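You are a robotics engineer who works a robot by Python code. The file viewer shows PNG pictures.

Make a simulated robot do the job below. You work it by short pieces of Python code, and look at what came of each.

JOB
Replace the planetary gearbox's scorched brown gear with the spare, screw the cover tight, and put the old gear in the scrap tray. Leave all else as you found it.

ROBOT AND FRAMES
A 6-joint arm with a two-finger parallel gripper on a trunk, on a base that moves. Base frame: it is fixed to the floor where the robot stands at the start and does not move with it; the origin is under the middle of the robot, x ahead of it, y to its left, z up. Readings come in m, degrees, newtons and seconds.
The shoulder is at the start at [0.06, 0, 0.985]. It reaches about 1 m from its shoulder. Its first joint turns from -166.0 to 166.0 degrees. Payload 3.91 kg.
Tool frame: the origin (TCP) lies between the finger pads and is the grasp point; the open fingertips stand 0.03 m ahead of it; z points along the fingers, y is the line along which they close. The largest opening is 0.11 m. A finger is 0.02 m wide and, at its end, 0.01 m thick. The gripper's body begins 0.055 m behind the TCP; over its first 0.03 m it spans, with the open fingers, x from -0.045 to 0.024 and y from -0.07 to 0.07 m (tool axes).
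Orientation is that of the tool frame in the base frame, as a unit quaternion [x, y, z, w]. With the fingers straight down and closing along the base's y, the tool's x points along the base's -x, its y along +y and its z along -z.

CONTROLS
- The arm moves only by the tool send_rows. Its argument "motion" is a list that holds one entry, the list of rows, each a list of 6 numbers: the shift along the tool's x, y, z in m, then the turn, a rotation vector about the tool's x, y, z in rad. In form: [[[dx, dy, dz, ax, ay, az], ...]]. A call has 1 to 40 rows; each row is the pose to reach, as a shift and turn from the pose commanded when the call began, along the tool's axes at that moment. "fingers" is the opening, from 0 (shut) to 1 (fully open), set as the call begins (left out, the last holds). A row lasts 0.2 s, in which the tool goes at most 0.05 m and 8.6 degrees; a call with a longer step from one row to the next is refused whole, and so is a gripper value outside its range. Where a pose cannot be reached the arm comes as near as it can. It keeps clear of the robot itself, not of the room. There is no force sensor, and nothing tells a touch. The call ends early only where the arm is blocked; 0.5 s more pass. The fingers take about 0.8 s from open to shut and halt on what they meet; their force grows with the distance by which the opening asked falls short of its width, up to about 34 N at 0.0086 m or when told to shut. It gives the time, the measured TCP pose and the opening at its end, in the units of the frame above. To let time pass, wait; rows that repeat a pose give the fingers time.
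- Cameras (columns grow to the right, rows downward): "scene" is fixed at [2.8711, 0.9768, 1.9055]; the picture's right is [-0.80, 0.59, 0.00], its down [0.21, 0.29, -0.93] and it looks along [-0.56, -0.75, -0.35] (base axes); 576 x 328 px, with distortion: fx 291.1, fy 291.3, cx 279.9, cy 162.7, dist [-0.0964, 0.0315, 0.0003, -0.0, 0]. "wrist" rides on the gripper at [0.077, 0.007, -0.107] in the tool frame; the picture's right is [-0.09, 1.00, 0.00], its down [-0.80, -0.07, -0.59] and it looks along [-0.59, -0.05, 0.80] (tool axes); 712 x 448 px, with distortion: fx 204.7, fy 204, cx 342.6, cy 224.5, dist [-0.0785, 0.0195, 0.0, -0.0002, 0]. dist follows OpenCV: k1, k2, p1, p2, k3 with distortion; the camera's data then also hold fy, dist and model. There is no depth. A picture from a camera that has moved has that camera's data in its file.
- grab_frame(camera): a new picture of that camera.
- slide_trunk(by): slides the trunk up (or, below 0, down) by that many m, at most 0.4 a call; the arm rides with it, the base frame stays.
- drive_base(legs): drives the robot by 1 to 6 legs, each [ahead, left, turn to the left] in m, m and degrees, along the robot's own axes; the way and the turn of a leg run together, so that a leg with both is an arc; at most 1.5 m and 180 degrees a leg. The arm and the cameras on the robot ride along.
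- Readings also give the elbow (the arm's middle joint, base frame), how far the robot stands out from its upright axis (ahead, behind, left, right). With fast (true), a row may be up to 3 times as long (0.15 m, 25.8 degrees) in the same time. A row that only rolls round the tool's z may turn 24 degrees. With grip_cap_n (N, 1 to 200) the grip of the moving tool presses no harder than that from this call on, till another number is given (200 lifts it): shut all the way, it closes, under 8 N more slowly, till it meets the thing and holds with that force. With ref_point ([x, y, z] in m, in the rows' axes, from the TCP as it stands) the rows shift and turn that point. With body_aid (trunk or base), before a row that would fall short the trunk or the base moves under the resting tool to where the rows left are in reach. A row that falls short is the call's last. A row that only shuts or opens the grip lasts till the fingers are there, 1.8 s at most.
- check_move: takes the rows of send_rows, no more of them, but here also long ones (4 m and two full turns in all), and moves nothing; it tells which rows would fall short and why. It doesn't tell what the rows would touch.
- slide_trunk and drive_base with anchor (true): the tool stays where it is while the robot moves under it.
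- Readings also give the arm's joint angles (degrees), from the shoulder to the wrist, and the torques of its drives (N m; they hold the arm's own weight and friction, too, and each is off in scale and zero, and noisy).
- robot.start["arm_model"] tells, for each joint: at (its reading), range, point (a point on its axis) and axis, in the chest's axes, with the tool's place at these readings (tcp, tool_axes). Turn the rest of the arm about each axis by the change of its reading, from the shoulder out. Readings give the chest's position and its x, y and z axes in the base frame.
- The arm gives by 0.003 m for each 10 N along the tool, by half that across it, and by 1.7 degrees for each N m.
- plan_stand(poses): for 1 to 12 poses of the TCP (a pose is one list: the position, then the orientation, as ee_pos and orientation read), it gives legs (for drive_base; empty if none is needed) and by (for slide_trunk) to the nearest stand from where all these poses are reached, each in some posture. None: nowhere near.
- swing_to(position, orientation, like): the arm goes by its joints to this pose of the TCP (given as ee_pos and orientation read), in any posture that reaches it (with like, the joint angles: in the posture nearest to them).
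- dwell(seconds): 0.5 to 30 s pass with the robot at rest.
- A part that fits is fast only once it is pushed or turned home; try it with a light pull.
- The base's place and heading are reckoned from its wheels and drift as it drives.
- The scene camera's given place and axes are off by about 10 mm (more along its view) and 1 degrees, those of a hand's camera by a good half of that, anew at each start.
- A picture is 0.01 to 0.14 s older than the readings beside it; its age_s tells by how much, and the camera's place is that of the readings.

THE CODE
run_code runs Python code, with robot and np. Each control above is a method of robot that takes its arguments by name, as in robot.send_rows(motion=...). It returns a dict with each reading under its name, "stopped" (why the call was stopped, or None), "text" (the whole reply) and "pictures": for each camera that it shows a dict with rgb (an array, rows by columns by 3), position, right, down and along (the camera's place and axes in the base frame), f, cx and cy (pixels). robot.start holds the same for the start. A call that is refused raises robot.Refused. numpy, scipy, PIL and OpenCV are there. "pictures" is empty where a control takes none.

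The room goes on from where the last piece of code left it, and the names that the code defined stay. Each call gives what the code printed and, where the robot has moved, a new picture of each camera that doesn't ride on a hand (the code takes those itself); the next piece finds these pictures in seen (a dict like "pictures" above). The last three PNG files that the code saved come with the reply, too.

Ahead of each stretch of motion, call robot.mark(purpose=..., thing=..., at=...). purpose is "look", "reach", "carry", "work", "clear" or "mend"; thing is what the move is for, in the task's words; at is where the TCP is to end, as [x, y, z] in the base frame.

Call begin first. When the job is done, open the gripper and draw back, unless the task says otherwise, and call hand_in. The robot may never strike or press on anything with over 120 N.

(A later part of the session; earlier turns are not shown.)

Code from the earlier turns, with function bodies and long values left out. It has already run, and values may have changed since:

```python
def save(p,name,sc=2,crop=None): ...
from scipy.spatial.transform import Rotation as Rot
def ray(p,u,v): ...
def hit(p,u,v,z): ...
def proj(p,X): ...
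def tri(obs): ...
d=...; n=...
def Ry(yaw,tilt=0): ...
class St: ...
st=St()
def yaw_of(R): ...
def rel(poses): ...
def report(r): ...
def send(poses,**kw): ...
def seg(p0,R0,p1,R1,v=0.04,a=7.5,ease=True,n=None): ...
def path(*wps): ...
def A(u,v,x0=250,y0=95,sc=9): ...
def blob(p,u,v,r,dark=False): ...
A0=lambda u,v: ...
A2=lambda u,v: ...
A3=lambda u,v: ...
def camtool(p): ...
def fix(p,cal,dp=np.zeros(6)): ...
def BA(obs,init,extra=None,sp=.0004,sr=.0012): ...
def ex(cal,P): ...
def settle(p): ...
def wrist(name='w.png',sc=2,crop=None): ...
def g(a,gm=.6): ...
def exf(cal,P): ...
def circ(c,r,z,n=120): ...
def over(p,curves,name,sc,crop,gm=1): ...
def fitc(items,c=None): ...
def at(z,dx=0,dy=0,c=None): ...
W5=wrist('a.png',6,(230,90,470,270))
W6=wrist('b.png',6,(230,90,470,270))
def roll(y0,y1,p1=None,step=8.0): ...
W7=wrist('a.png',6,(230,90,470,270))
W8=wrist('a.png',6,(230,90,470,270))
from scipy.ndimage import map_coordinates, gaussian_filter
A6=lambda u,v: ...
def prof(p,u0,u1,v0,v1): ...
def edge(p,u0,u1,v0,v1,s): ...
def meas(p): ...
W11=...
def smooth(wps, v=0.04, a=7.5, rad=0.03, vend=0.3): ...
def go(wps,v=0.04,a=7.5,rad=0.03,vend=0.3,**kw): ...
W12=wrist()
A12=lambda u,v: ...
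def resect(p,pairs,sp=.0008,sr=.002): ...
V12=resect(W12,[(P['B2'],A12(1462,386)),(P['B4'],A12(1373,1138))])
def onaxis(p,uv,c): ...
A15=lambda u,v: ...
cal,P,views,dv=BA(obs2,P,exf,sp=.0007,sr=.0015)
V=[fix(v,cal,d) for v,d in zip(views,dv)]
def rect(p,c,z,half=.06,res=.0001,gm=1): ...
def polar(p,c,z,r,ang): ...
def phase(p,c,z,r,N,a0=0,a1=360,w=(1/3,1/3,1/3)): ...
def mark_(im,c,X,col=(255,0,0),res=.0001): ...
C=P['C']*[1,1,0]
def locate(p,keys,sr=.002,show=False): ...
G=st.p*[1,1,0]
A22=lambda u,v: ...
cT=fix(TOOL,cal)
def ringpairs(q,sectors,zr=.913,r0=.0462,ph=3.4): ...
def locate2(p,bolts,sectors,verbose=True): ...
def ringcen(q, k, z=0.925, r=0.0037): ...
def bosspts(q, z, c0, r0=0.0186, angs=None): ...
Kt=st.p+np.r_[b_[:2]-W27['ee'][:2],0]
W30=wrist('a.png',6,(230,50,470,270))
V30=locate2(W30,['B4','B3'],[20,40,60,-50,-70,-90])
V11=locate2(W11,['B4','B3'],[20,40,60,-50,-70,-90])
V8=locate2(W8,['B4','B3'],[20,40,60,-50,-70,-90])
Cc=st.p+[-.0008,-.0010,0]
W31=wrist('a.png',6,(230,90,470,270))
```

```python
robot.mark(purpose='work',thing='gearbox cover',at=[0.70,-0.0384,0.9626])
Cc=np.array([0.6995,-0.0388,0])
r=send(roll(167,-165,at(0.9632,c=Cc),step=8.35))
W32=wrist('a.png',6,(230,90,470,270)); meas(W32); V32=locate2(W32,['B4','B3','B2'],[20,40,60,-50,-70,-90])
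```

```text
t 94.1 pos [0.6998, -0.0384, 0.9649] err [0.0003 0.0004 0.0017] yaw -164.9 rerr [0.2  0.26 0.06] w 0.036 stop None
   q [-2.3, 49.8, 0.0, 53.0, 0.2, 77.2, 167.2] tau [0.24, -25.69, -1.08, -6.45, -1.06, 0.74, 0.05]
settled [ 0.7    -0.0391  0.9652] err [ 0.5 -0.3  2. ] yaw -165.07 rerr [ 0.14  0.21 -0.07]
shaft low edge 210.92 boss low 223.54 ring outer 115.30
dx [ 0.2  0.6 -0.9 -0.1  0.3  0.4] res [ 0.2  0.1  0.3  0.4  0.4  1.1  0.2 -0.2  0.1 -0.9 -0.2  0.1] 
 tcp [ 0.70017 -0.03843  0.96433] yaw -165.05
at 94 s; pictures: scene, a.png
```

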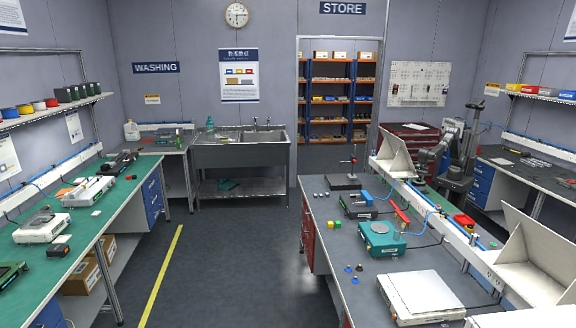

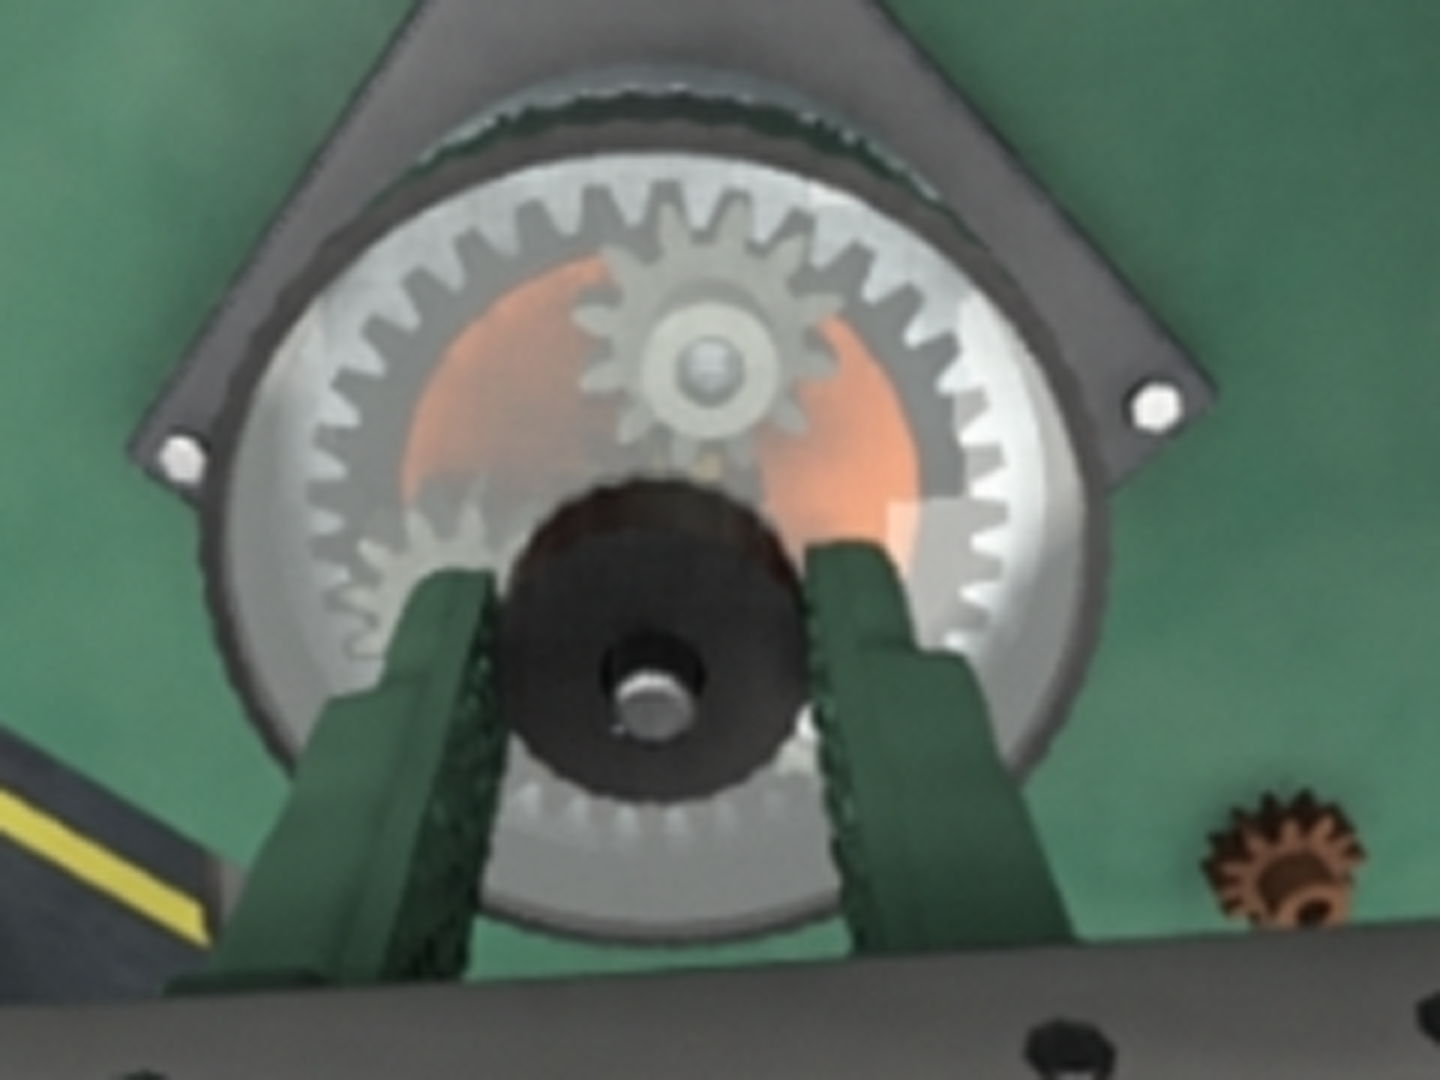

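```python
Cc=np.array([0.6997,-0.0386,0])
r=send([(at(0.9645,c=Cc),st.R)],fingers=0.5)
r=send(roll(-165,167,step=21))
r=send([(st.p,st.R)],fingers=0.0)
W33=wrist(None); meas(W33)
r=send(roll(167,-165,at(0.9622,c=Cc),step=8.35))
W34=wrist('a.png',6,(230,90,470,270)); meas(W34); V34=locate2(W34,['B4','B3','B2'],[20,40,60,-50,-70,-90])
```

```text
t 94.8 pos [0.6997, -0.0381, 0.9662] err [0.     0.0005 0.0017] yaw -164.9 rerr [0.2  0.26 0.06] w 0.0552 stop None
   q [-2.3, 49.8, 0.0, 53.1, 0.2, 77.2, 167.3] tau [-0.19, -25.95, -1.61, -8.42, -0.93, 0.18, 0.11]
t 98.5 pos [0.7002, -0.0397, 0.9646] err [ 0.0005 -0.0011  0.0001] yaw 166.9 rerr [ 0.24  0.09 -0.1 ] w 0.0552 stop None
   q [-2.2, 49.9, 0.0, 52.8, 0.3, 77.4, -164.8] tau [-0.03, -27.08, -0.89, -7.64, -0.94, 0.1, 0.06]
t 99.5 pos [0.7004, -0.0385, 0.9663] err [0.0007 0.0001 0.0018] yaw 166.9 rerr [ 0.1  -0.13 -0.09] w 0.0369 stop None
   q [-2.3, 49.7, 0.0, 53.2, 0.2, 76.9, -164.7] tau [-0.49, -26.9, -0.94, -8.26, -1.3, 0.81, 0.13]
settled [ 0.7009 -0.0381  0.9643] err [ 1.2  0.5 -0.2] yaw 166.96 rerr [ 0.28 -0.04 -0.04]
shaft low edge 205.16 boss low 224.23 ring outer 116.32
t 107.9 pos [0.6994, -0.0389, 0.9634] err [-0.0003 -0.0003  0.0012] yaw -165.2 rerr [ 0.1   0.13 -0.18] w 0.0369 stop None
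   q [-2.4, 50.0, 0.0, 53.0, 0.1, 77.0, 167.5] tau [0.4, -25.06, -0.93, -5.85, -0.86, 0.7, 0.14]
settled [ 0.7001 -0.0371  0.9627] err [0.4 1.5 0.5] yaw -165.36 rerr [ 0.13  0.2  -0.36]
shaft low edge 206.14 boss low 224.25 ring outer 116.34
dx [ 0.7 -0.9 -0.2 -0.2  0.1  1.6] res [ 0.1  0.1  1.5 -0.1  0.7  1.8  0.4 -0.2 -0.6 -0.7 -0.1 -0.3] 
 tcp [ 0.70072 -0.03807  0.96251] yaw -165.27
at 108 s; pictures: scene, a.png
```

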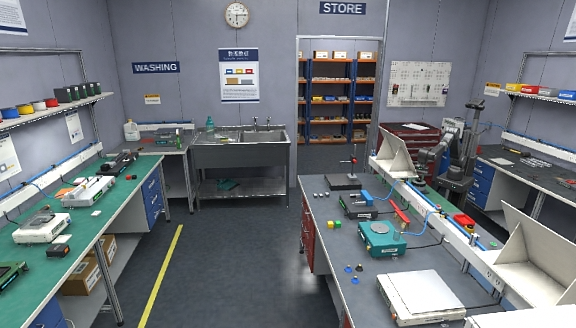

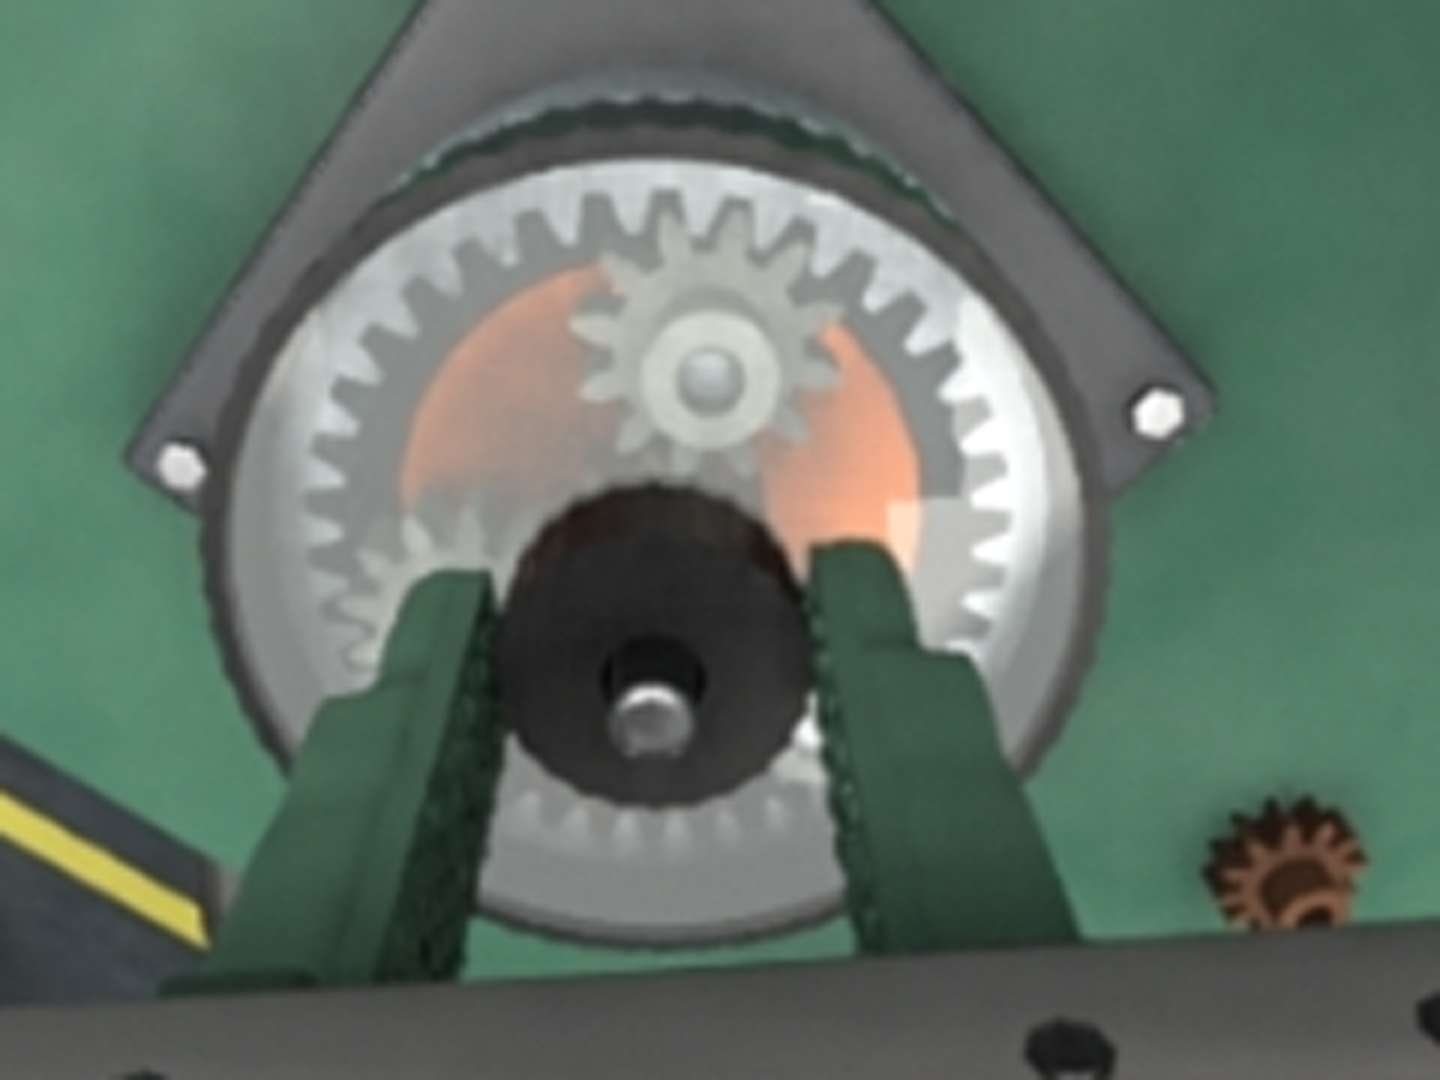

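```python
r=send([(at(0.963,c=Cc),st.R)],fingers=0.5)
r=send(roll(-165,150,step=21))
r=send([(st.p,st.R)],fingers=0.0)
W35=wrist(None)
def knurl(p):
    pt=dict(cT); pt['rgb']=p['rgb']; out=[]
    for r_,z_,a0,a1 in ((.0563,.047,-35,35),(.0186,.0187,130,230)):
        ang=np.radians(np.arange(a0,a1,.25)); f=polar(pt,[0,0],z_,r_,ang).mean(1); f=f-gaussian_filter(f,30 if r_>.03 else 60); out.append(f*np.hanning(len(f)))
    return out
def slip(p,p0):
    res=[]
    for f,f0,a0,a1,Ns in zip(knurl(p),knurl(p0),(-35,130),(35,230),(range(30,90),range(14,40))):
        ang=np.radians(np.arange(a0,a1,.25)); N=max(Ns,key=lambda N:abs((f0*np.exp(1j*N*ang)).sum()))
        res.append((N,round(np.degrees(np.angle((f*np.exp(1j*N*ang)).sum()/(f0*np.exp(1j*N*ang)).sum()))/N,2)))
    return res
print('check',slip(W34,W33),slip(W32,W31))
y=150; log=[]
for dy in (72,32,32,24,24):
    r=send(roll(y,y-dy,st.p-[0,0,dy/360*.0017+.0001],step=8)); y-=dy
    Wq=wrist(None); log.append(Wq); print('   turned',150-y,'slip',slip(Wq,W35))
    if abs(r['joint torques'][6])>0.35 or yaw_of(Wq['R'])-y>0.7 or r['stopped']: break
save(Wq,'a.png',6,(230,90,470,270))
```

```text
t 108.8 pos [0.6991, -0.0374, 0.9629] err [-0.0006  0.0012 -0.0001] yaw -165.4 rerr [-0.01  0.11 -0.41] w 0.055 stop None
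   q [-2.3, 49.9, 0.0, 53.1, 0.1, 77.0, 167.6] tau [0.24, -26.13, -1.34, -8.32, -1.03, 0.25, 0.01]
t 112.3 pos [0.7004, -0.0382, 0.9634] err [0.0007 0.0004 0.0004] yaw 150.5 rerr [0.03 0.11 0.45] w 0.0549 stop None
   q [-2.4, 49.9, 0.0, 53.1, -0.1, 76.9, -147.9] tau [-0.87, -27.1, -1.47, -8.03, -1.04, 0.09, 0.08]
t 113.4 pos [0.6996, -0.0377, 0.9645] err [-0.0001  0.0009  0.0015] yaw 150.0 rerr [-0.   -0.   -0.02] w 0.0373 stop None
   q [-2.4, 49.9, 0.0, 53.2, 0.0, 76.9, -147.6] tau [0.24, -26.52, -1.19, -8.13, -1.62, -0.12, 0.05]
settled [ 0.6989 -0.0382  0.9635] err [-0.8  0.4  0.5] yaw 149.89 rerr [ 0.03  0.02 -0.11]
check [(65, np.float64(0.11)), (25, np.float64(-0.24))] [(53, np.float64(-0.29)), (24, np.float64(0.23))]
t 115.8 pos [0.7001, -0.0375, 0.9641] err [0.0004 0.0011 0.0015] yaw 77.7 rerr [ 0.16 -0.02 -0.34] w 0.0373 stop None
   q [-2.4, 49.8, 0.0, 53.3, 0.1, 76.8, -75.3] tau [0.94, -24.85, -1.59, -6.17, -1.29, 1.11, 0.13]
settled [ 0.7004 -0.0378  0.9621] err [ 0.7  0.8 -0.4] yaw 77.62 rerr [ 0.15 -0.09 -0.38]
   turned 72 slip [(53, np.float64(-0.07)), (24, np.float64(-0.14))]
t 116.9 pos [0.701, -0.0374, 0.9627] err [0.0013 0.0012 0.0004] yaw 46.2 rerr [0.   0.   0.16] w 0.0373 stop None
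   q [-2.4, 49.8, 0.0, 53.3, 0.1, 76.7, -43.7] tau [1.48, -26.9, -0.89, -7.04, -1.41, 1.04, 0.05]
settled [ 0.7003 -0.0371  0.9623] err [ 0.6  1.5 -0. ] yaw 45.98 rerr [ 0.04 -0.07 -0.02]
   turned 104 slip [(53, np.float64(-0.05)), (24, np.float64(-0.34))]
t 118.0 pos [0.7011, -0.0377, 0.9625] err [0.0014 0.0009 0.0004] yaw 14.6 rerr [ 0.01 -0.11  0.59] w 0.0373 stop None
   q [-2.4, 49.9, 0.0, 53.3, 0.0, 76.6, -12.1] tau [0.37, -25.59, -1.21, -6.19, -1.22, 1.08, 0.4]
settled [ 0.7007 -0.0381  0.9628] err [1.  0.5 0.8] yaw 14.33 rerr [-0.14 -0.18  0.33]
   turned 136 slip [(53, np.float64(-0.1)), (24, np.float64(-0.93))]
at 118 s; pictures: scene, a.png
```

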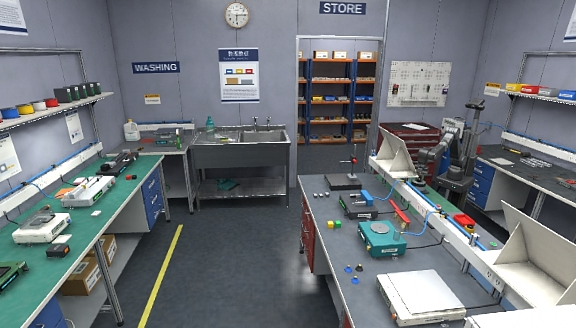

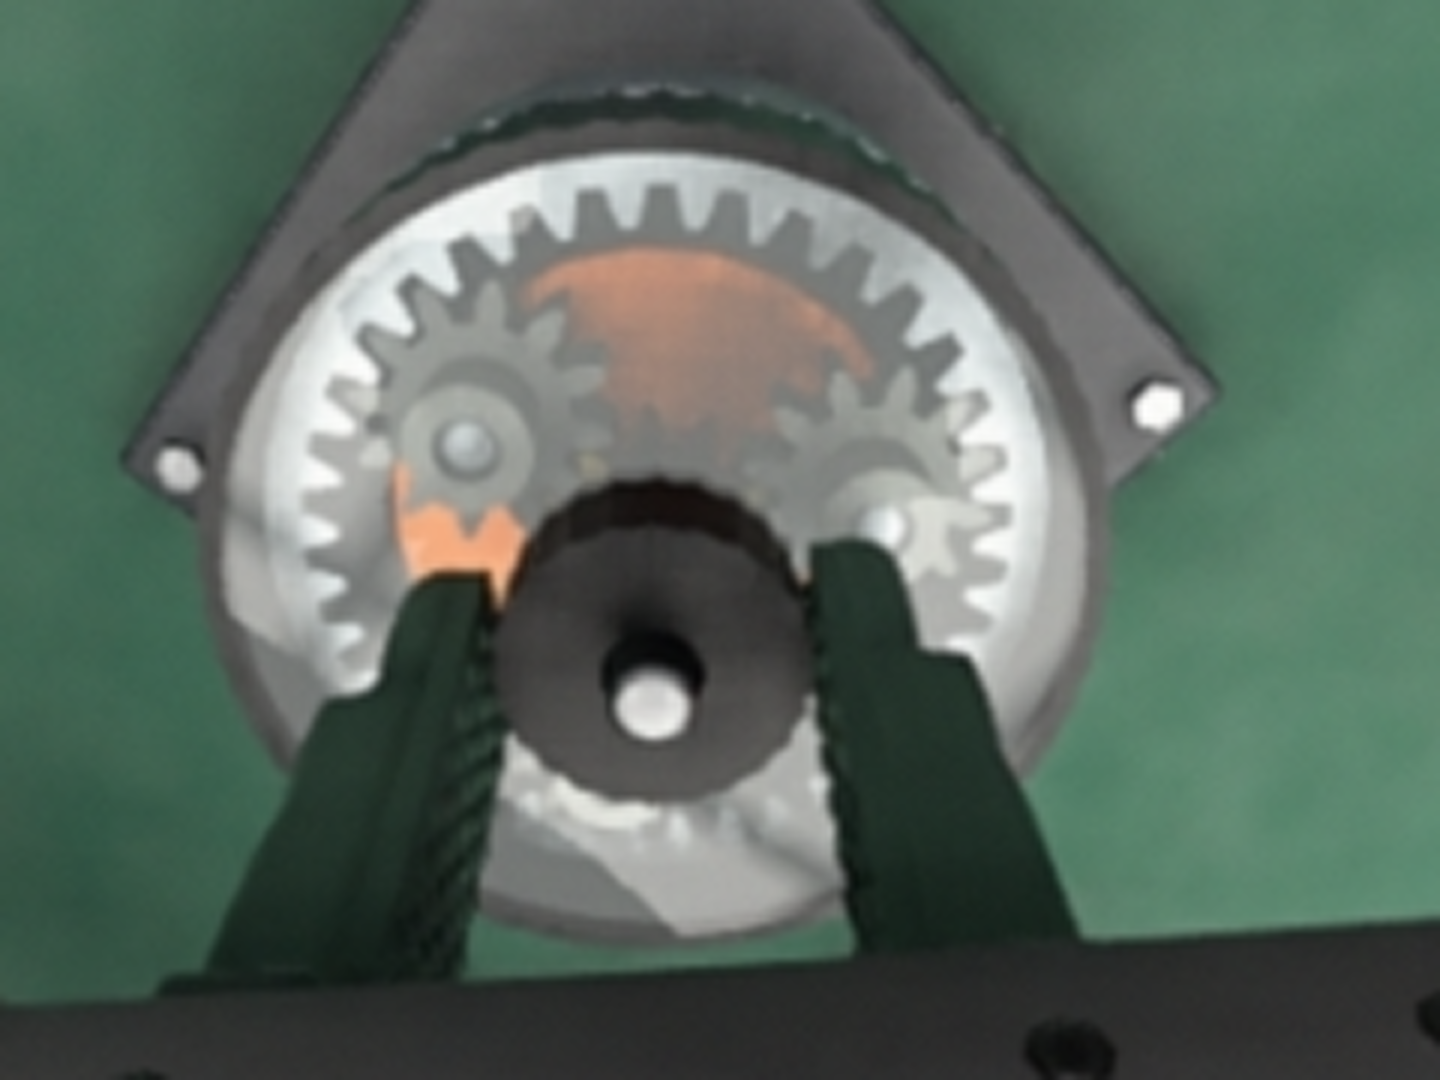

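```python
for dy in (10,8):
    r=send(roll(y,y-dy,step=5)); y-=dy
    Wq=wrist(None); log.append(Wq); print('   turned',150-y,'slip',slip(Wq,W35))
    if abs(r['joint torques'][6])>0.9 or r['stopped']: break
save(Wq,'a.png',6,(230,90,470,270))
```

```text
t 118.8 pos [0.7, -0.039, 0.9649] err [ 0.0003 -0.0004  0.0028] yaw 4.6 rerr [ 0.01 -0.23  0.59] w 0.0374 stop None
   q [-2.4, 49.8, 0.0, 53.5, 0.1, 76.5, -2.2] tau [0.41, -26.66, -1.75, -7.2, -1.22, 0.44, 0.52]
settled [ 0.6988 -0.0381  0.9622] err [-0.9  0.5  0.1] yaw 4.48 rerr [-0.03 -0.11  0.48]
   turned 146 slip [(53, np.float64(-2.83)), (24, np.float64(-3.69))]
t 119.5 pos [0.7002, -0.0389, 0.965] err [ 0.0005 -0.0003  0.0029] yaw -3.4 rerr [0.   0.11 0.56] w 0.0367 stop None
   q [-2.4, 49.9, 0.0, 53.3, 0.1, 76.8, 5.8] tau [1.24, -27.3, -1.1, -7.95, -1.34, 0.22, 0.37]
settled [ 0.6999 -0.0391  0.9636] err [ 0.2 -0.5  1.5] yaw -3.50 rerr [-0.07  0.11  0.5 ]
   turned 154 slip [(53, np.float64(2.6)), (24, np.float64(3.27))]
at 120 s; pictures: scene, a.png
```

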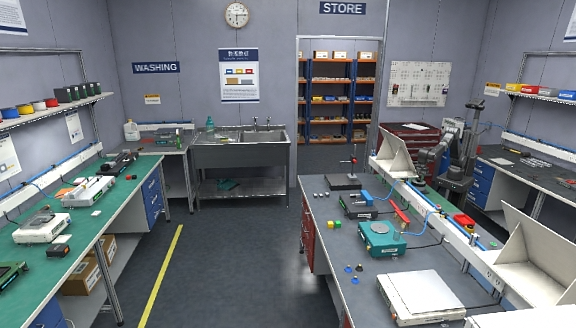

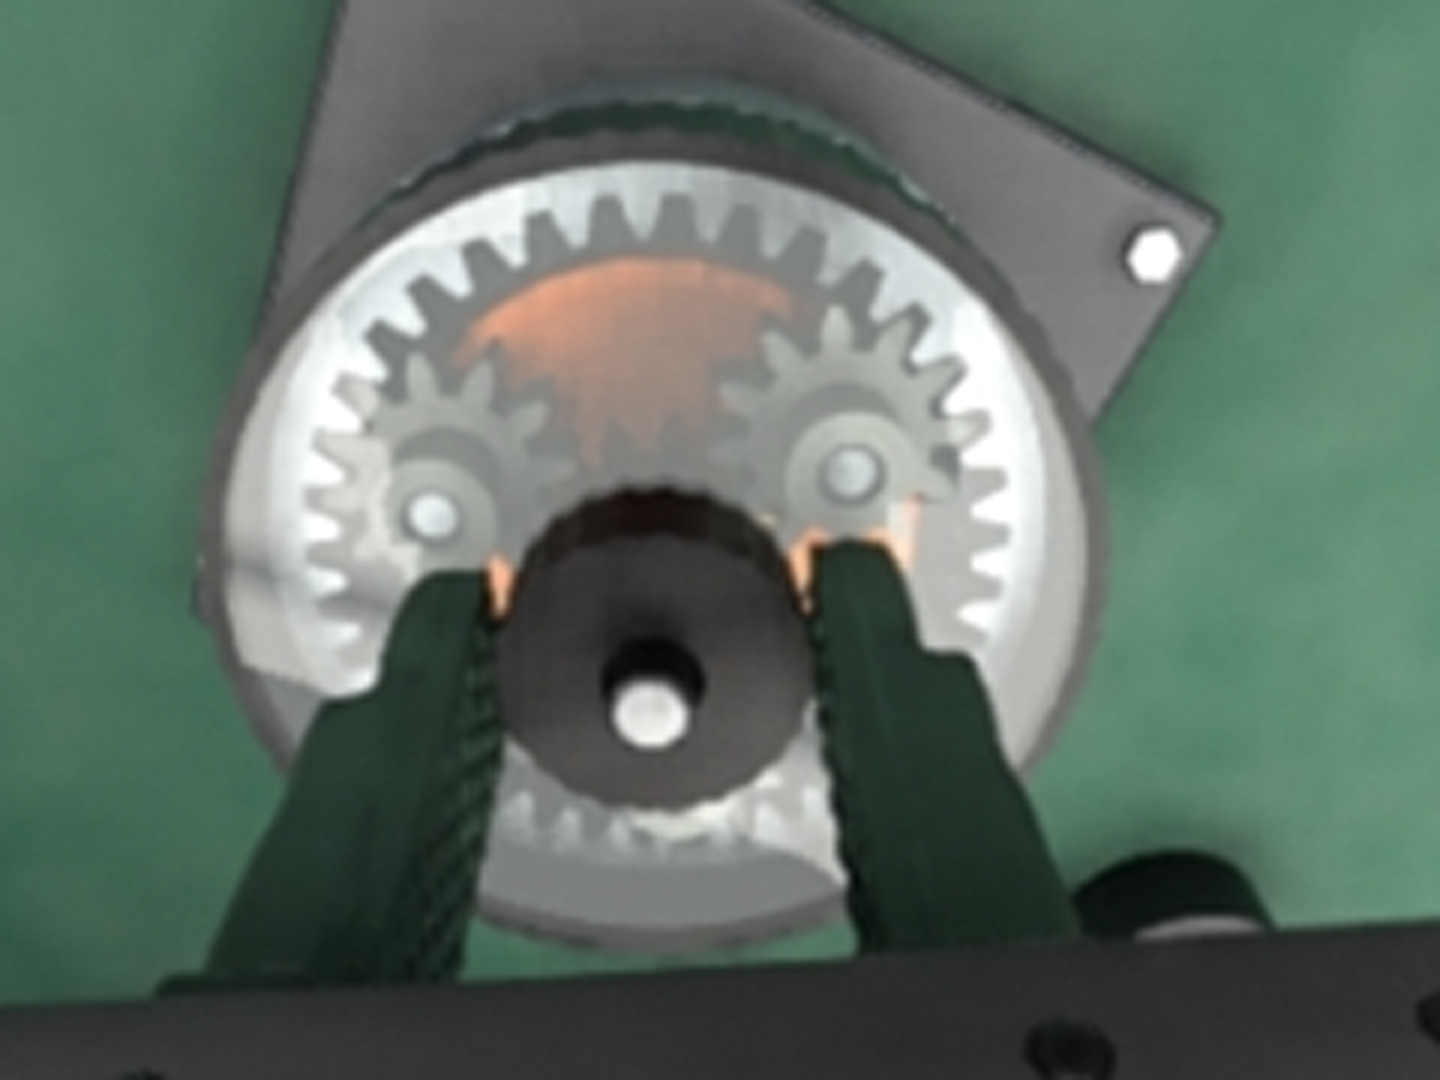

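```python
print('slip at first unscrewing',slip(W7,W6),slip(W8,W6))
def cover_h(p,bolts,sec):
    q=locate2(p,bolts,sec,verbose=False)
    # window rim (on the cover) against ring teeth (on the housing), along the near side
    yw=np.radians(yaw_of(p['R'])+180); out=[]
    ang=yw+np.radians(np.arange(-20,20,.25)); rs=np.arange(.040,.058,.00005)
    f=np.array([polar(q,C,.913,r_,ang)[:,2].mean() for r_ in rs]); dd=np.gradient(f)
    def pk(m,s):
        e=np.clip(s*dd*m,0,None); e=np.clip(e-.5*e.max(),0,None); return (rs*e).sum()/e.sum()*1e3
    # boss outline, far side
    b=bosspts(q,.9435,C,angs=yw+np.pi+np.radians(np.arange(-40,41,4)))
    far=hit(q,338.3,edge(p,334,342,219,228,1),.9435); 
    return q['tcp'].round(4),round(pk(rs<.0495,1),2),round(pk(rs>.0495,-1),2),round(np.linalg.norm((far-C)[:2])*1e3,2)
for nm,p,bl,sec in (('orig tight',W5,['B4','B3','B2'],[20,40,60,-50,-70,-90]),('orig tight',W6,['B4','B3','B2'],[20,40,60,-50,-70,-90]),('331 loose',W8,['B4','B3'],[20,40,60,-50,-70,-90]),('143 before stop',W34,['B4','B3','B2'],[20,40,60,-50,-70,-90]),('now-18',log[2],['B1','B2','B3'],[145,165,185,205]),('now',Wq,['B1','B2'],[145,165,185,205])):
    print(nm,cover_h(p,bl,sec))
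```

```text
slip at first unscrewing [(65, np.float64(0.28)), (25, np.float64(-0.05))] [(65, np.float64(0.22)), (25, np.float64(-0.11))]
orig tight (array([ 0.7007, -0.0393,  0.9621]), np.float64(48.03), np.float64(51.47), np.float64(18.48))
orig tight (array([ 0.7008, -0.0382,  0.9621]), np.float64(47.2), np.float64(51.43), np.float64(18.46))
331 loose (array([ 0.7007, -0.0388,  0.9639]), np.float64(46.64), np.float64(51.16), np.float64(19.72))
143 before stop (array([ 0.7007, -0.0381,  0.9625]), np.float64(47.82), np.float64(51.38), np.float64(18.74))
now-18 (array([ 0.6999, -0.0383,  0.9627]), np.float64(46.41), np.float64(51.44), np.float64(18.87))
now (array([ 0.6991, -0.0382,  0.9625]), np.float64(46.9), np.float64(51.42), np.float64(18.88))
at 120 s; pictures: none, as the robot has not moved
```

```python
st.yaw=y
robot.mark(purpose='clear',thing='gearbox cover',at=[0.70,-0.0386,1.0])
r=send([(at(0.963,c=Cc),st.R)],fingers=0.5)
robot.mark(purpose='reach',thing='old brown gear',at=[G[0],G[1],0.8925])
r=go([(at(1.01,c=Cc),y),(at(1.0,c=G),10),(at(0.8928,c=G),10)],v=0.034,rad=[0.02,0.06],vend=.25)
W36=wrist('a.png',6,(230,90,470,270))
save(W12,'b.png',8,(490,220,670,350))
```

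```text
t 120.3 pos [0.6997, -0.0395, 0.9653] err [ 0.     -0.0009  0.0023] yaw -4.0 rerr [ 0.12  0.11 -0.01] w 0.0548 stop None
   q [-2.3, 49.8, 0.0, 53.3, 0.1, 76.8, 6.3] tau [-1.17, -26.07, -1.55, -8.54, -1.0, 0.28, 0.05]
12 rows
t 123.1 pos [0.6262, -0.1969, 0.892] err [ 0.0009 -0.0005 -0.0008] yaw 10.1 rerr [0.11 0.01 0.1 ] w 0.0548 stop None
   q [13.0, 49.2, 0.0, 67.2, 0.1, 63.5, -23.1] tau [-1.55, -25.62, -1.3, -6.8, -0.97, 0.1, 0.05]
settled [ 0.6245 -0.1982  0.8912] err [-0.8 -1.8 -1.6] yaw 9.95 rerr [ 0.05 -0.08 -0.05]
at 123 s; pictures: scene, a.png, b.png
```

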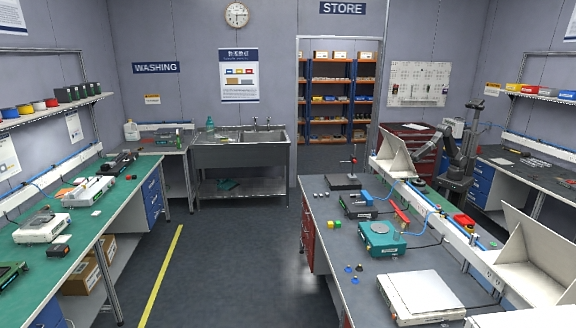

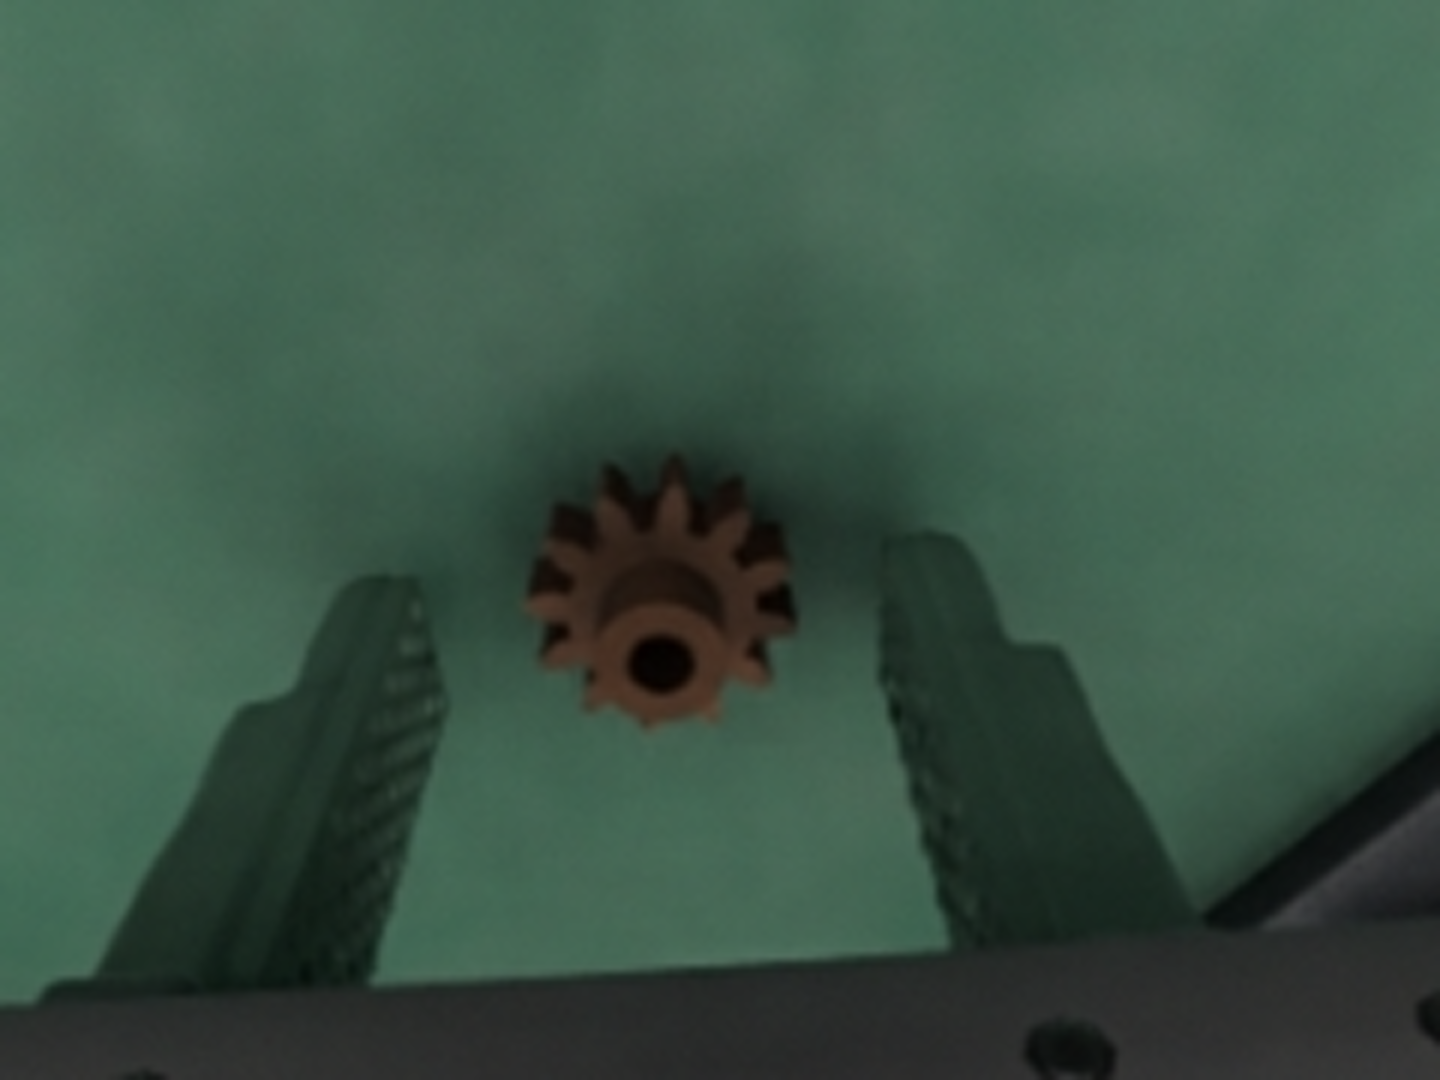

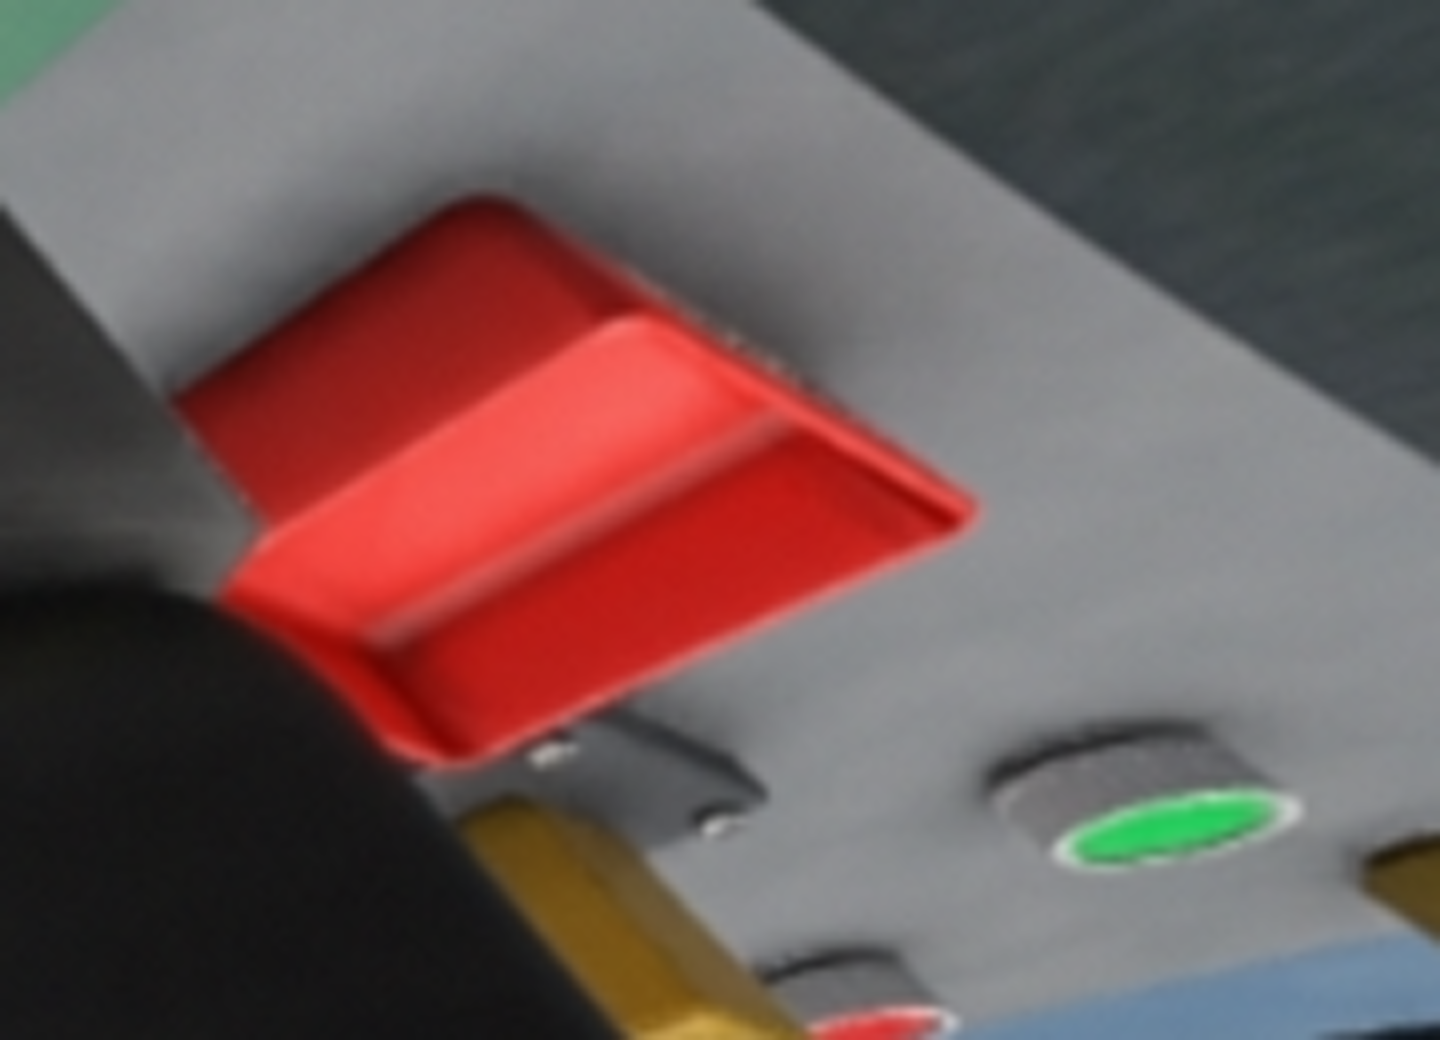

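```python
r=send([(st.p,st.R)],fingers=0.0)
AT=lambda u,v:A(u,v,490,220,8)
for z in (.875,.88,.885):
    T=np.array([hit(V12,*AT(*uv),z) for uv in ((635,312),(982,515),(440,772),(205,600))]); print(z,T[:,:2].round(3).tolist(),(T@n).round(3),(T@d).round(3),T.mean(0).round(3))
print('base corner',hit(V12,*AT(480,192),.848).round(3),'W1 base',hit(V[1],480+670/5,20+525/5,.848).round(3),[hit(V[1],480+775/5,20+545/5,z).round(3) for z in (.875,.88,.885)])
print('fixture plate',hit(V12,*AT(765,797),.852).round(3),hit(V[1],480+965/5,20+715/5,.848).round(3),'stack base',hit(V[1],480+500/5,20+1000/5,.856).round(3))
Tc=np.array([hit(V12,*AT(*uv),.88) for uv in ((635,312),(982,515),(440,772),(205,600))]).mean(0)
print(robot.check_move(motion=[rel([(at(1.02,c=G),Ry(10)),(at(1.02,c=Tc),Ry(10)),(at(.897,c=Tc),Ry(10))])])['text'])
```

```text
t 124.3 pos [0.6254, -0.1977, 0.8922] err [ 0.0001 -0.0013 -0.0006] yaw 10.1 rerr [0.22 0.13 0.1 ] w 0.0146 stop None
   q [13.0, 49.3, 0.0, 66.9, 0.1, 63.8, -23.1] tau [-0.07, -25.33, -0.89, -6.56, -0.92, 0.13, 0.09]
0.875 [[0.841, 0.401], [0.896, 0.491], [0.974, 0.444], [0.908, 0.366]] [0.507 0.507 0.597 0.582] [0.781 0.888 0.888 0.787] [0.905 0.426 0.875]
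0.88 [[0.835, 0.392], [0.889, 0.48], [0.964, 0.435], [0.9, 0.359]] [0.506 0.506 0.594 0.579] [0.771 0.874 0.875 0.777] [0.897 0.417 0.88 ]
0.885 [[0.829, 0.384], [0.881, 0.469], [0.953, 0.425], [0.892, 0.352]] [0.506 0.505 0.59  0.576] [0.761 0.861 0.861 0.767] [0.889 0.408 0.885]
base corner [0.842 0.4   0.848] W1 base [0.914 0.356 0.848] [array([0.917, 0.356, 0.875]), array([0.913, 0.35 , 0.88 ]), array([0.908, 0.345, 0.885])]
fixture plate [1.041 0.575 0.852] [1.061 0.444 0.848] stack base [1.113 0.305 0.856]
would fall short: row 2, 3 (row 2: joint 3 at its end (1 is at the shoulder); short by 0.255 m and 0.0 degrees; no clear posture reaches the last pose from here; it does with the base 0.3 m ahead and 0.0 to the left; with body_aid the robot looks for a place from which the rows are in reach)
at 124 s; pictures: scene
```

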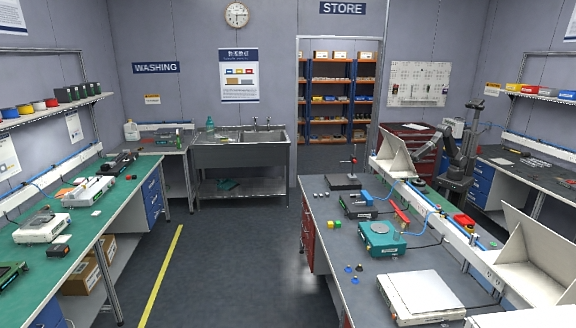

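```python
robot.mark(purpose='carry',thing='old brown gear',at=[0.897,0.417,0.897])
G2=G-0.05*n+0.03*d
r=go([(at(0.96,c=G),5),(at(1.03,c=G2),-10)],v=0.04,rad=0.04)
p_before=np.array(r['ee_pos']); b0=np.array(r['robot x, y, heading'])
r=robot.drive_base(legs=[[0.173,0.281,0]]); print(r['text']); b1=np.array(r['robot x, y, heading'])
Rb=Rot.from_euler('z',b1[2]-b0[2],degrees=True)
st.p=Rb.apply(st.p-[b0[0],b0[1],0])+[b1[0],b1[1],0]; st.R=Rb*st.R; st.yaw+=b1[2]-b0[2]; st.last=r
W37=wrist('w.png')
```

```text
6 rows
t 126.0 pos [0.5976, -0.1449, 1.0309] err [-0.0008 -0.0002  0.0009] yaw -10.1 rerr [ 0.26  0.32 -0.1 ] w 0.0146 stop None
   q [8.5, 36.0, 0.0, 66.3, 0.2, 78.0, 1.6] tau [-1.04, -22.06, -1.43, -7.96, -0.9, 0.16, 0.0]
clock: 128.5
ee_pos: [0.7712, 0.1369, 1.0314]
orientation: [0.089, 0.996, 0.002, -0.002]
gripper_width: 0.0146
joint angles: [8.6, 35.9, 0.0, 66.4, 0.2, 77.9, 1.5]
joint torques: [-0.08, -20.97, -0.77, -8.58, -1.07, 0.22, 0.13]
elbow: [0.4409, 0.2523, 1.3608]
trunk travel left (down, up): [-0.4, 0.14]
robot x, y, heading: [0.1742, 0.2847, -0.0]
stands out: [0.649, 0.28, 0.28, 0.28]
chest position: [0.1752, 0.2844, 0.9853]
chest axes: [[1.0, -0.0029, -0.0014], [0.0029, 1.0, 0.0003], [0.0014, -0.0003, 1.0]]
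settled [0.7702 0.136  1.0304] err [-2.4 -3.4  0.4] yaw -10.33 rerr [ 0.07  0.31 -0.23]
at 128 s; pictures: scene, w.png
```

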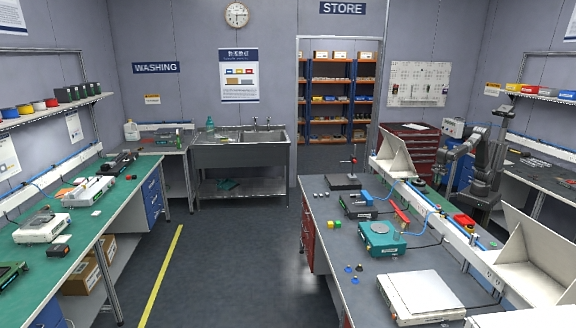

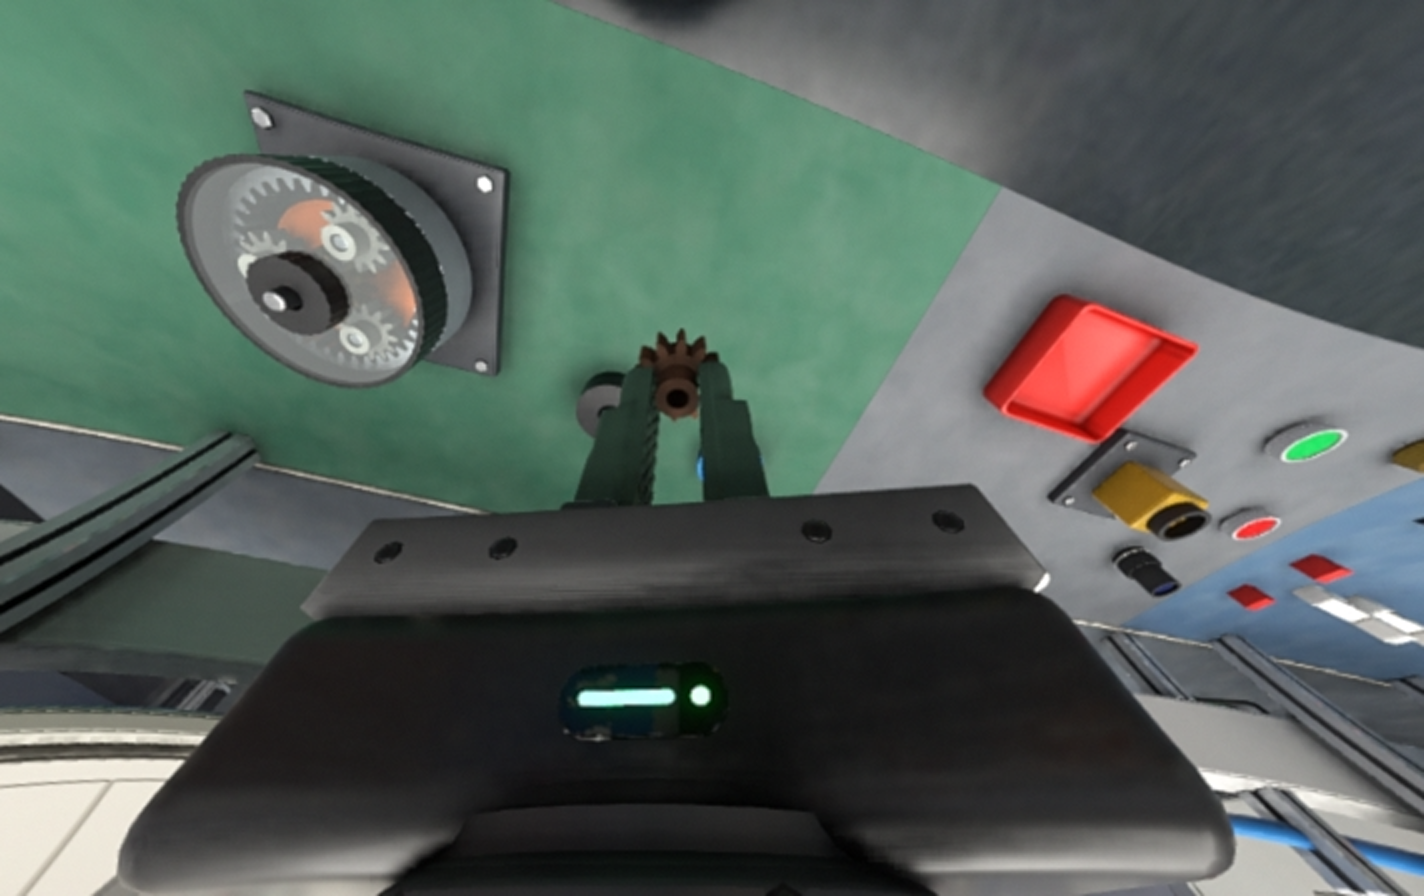

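```python
st.p=st.p+[-.0012,-.002,0]
q=fix(W37,cal)
for z in (.875,.88): 
    T=np.array([hit(q,u/2,v/2,z) for u,v in ((1087,299),(1199,347),(1100,444),(997,408))]); print(z,(T@n).round(3),(T@d).round(3),T.mean(0).round(3))
print('bolts',hit(q,484/2,184/2,.8624)-P['B2'],hit(q,481/2,366/2,.8624)-P['B4'])
wp=0.49*n+0.755*d+[0,0,0.965]
r=go([(wp,-31)],v=0.04)
W38=wrist('w.png')
```

```text
0.875 [0.506 0.508 0.596 0.594] [0.775 0.883 0.888 0.774] [0.904 0.419 0.875]
0.88 [0.507 0.508 0.594 0.592] [0.769 0.876 0.88  0.769] [0.9   0.414 0.88 ]
bolts [-4.09622691e-04 -1.46442051e-03  1.97501006e-05] [-1.48189699e-04 -8.96958757e-04  2.11326691e-05]
9 rows
t 131.2 pos [0.8107, 0.386, 0.9671] err [-0.0019 -0.001   0.0021] yaw -31.0 rerr [0.09 0.33 0.04] w 0.0146 stop None
   q [-16.4, 42.9, 0.0, 65.5, 0.2, 71.7, 47.2] tau [-0.56, -24.42, -1.27, -7.65, -0.85, 0.13, -0.05]
settled [0.8104 0.3866 0.9673] err [-2.2 -0.5  2.3] yaw -31.13 rerr [-0.09  0.24 -0.13]
at 131 s; pictures: scene, w.png
```

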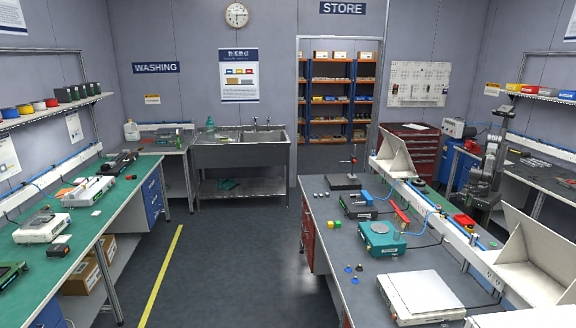

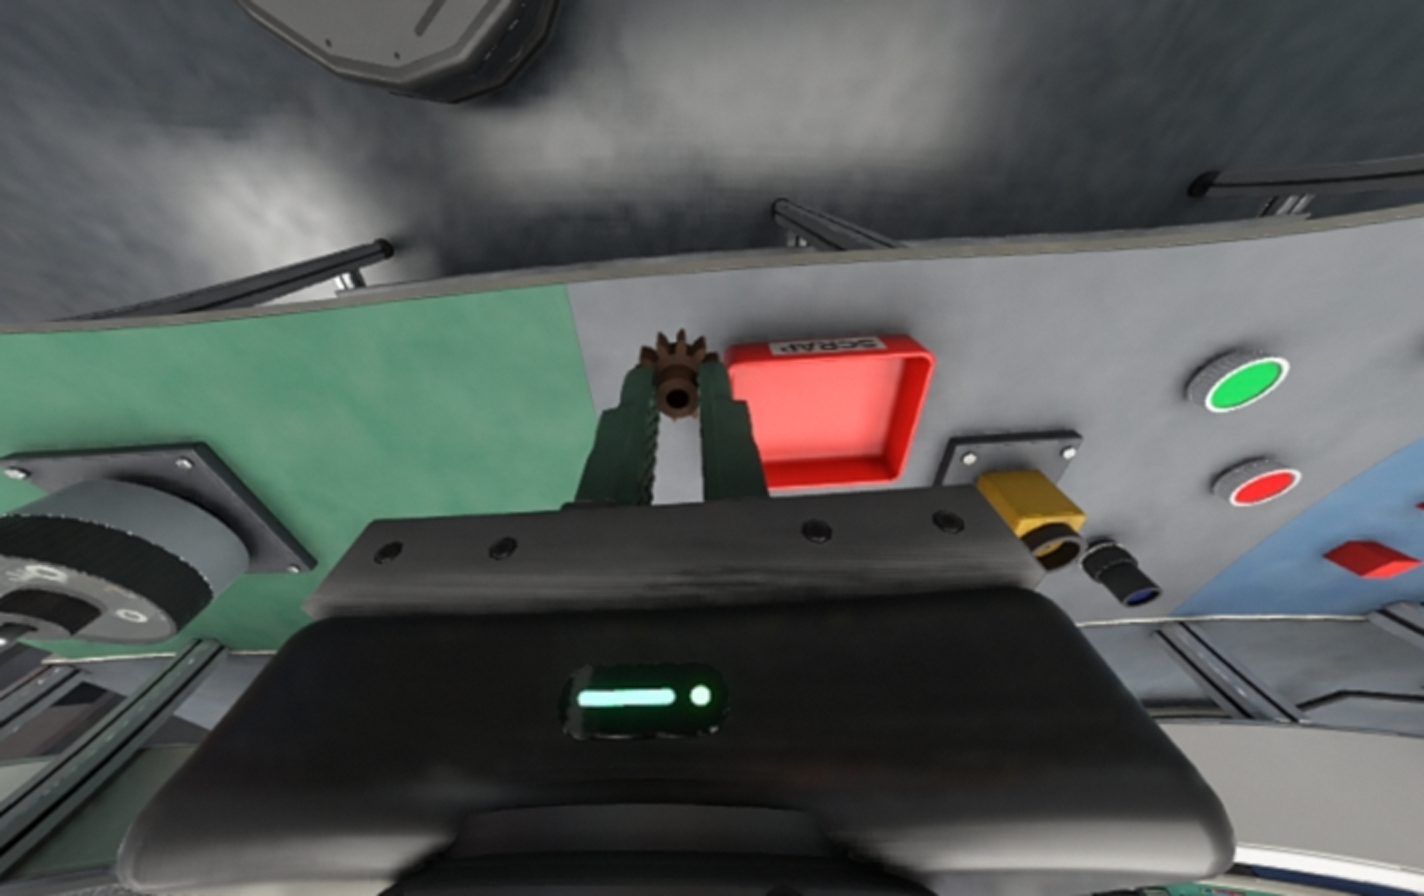

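```python
q=fix(W38,cal)
print('corner',tri([(q,934/2,351/2),(fix(W37,cal),1199/2,347/2)]),tri([(q,902/2,481/2),(fix(W37,cal),1100/2,444/2)]))
print('fixture top',tri([(q,1053/2,548/2),(fix(W37,cal),1178/2,520/2)]))
Tc=0.549*n+0.824*d+[.0015,.001,0]; print(Tc)
r=go([(at(0.955,c=Tc),-31),(at(0.8952,c=Tc),-31)],v=0.025,rad=0.035,vend=.2)
W39=wrist('w.png')
```

```text
corner (array([0.89637528, 0.48874182, 0.87373606]), [np.float64(0.00038562838357053634), np.float64(0.0003856283835706137)]) (array([0.97252663, 0.44435961, 0.87603413]), [np.float64(0.0008987326800306184), np.float64(0.000898732680030962)])
fixture top (array([1.04663178, 0.5042908 , 0.91190011]), [np.float64(0.0017884090052252483), np.float64(0.001788409005225094)])
[0.90048338 0.41597696 0.        ]
9 rows
t 133.3 pos [0.8997, 0.4159, 0.8964] err [-0.0008 -0.0001  0.0012] yaw -31.0 rerr [0.09 0.33 0.04] w 0.0146 stop None
   q [-16.6, 58.9, 0.0, 46.9, 0.1, 74.3, 47.4] tau [-0.29, -27.36, -1.54, -6.58, -0.75, -0.03, -0.07]
settled [0.9007 0.4149 0.8963] err [ 0.2 -1.1  1.1] yaw -31.01 rerr [ 0.01  0.19 -0.01]
at 133 s; pictures: scene, w.png
```

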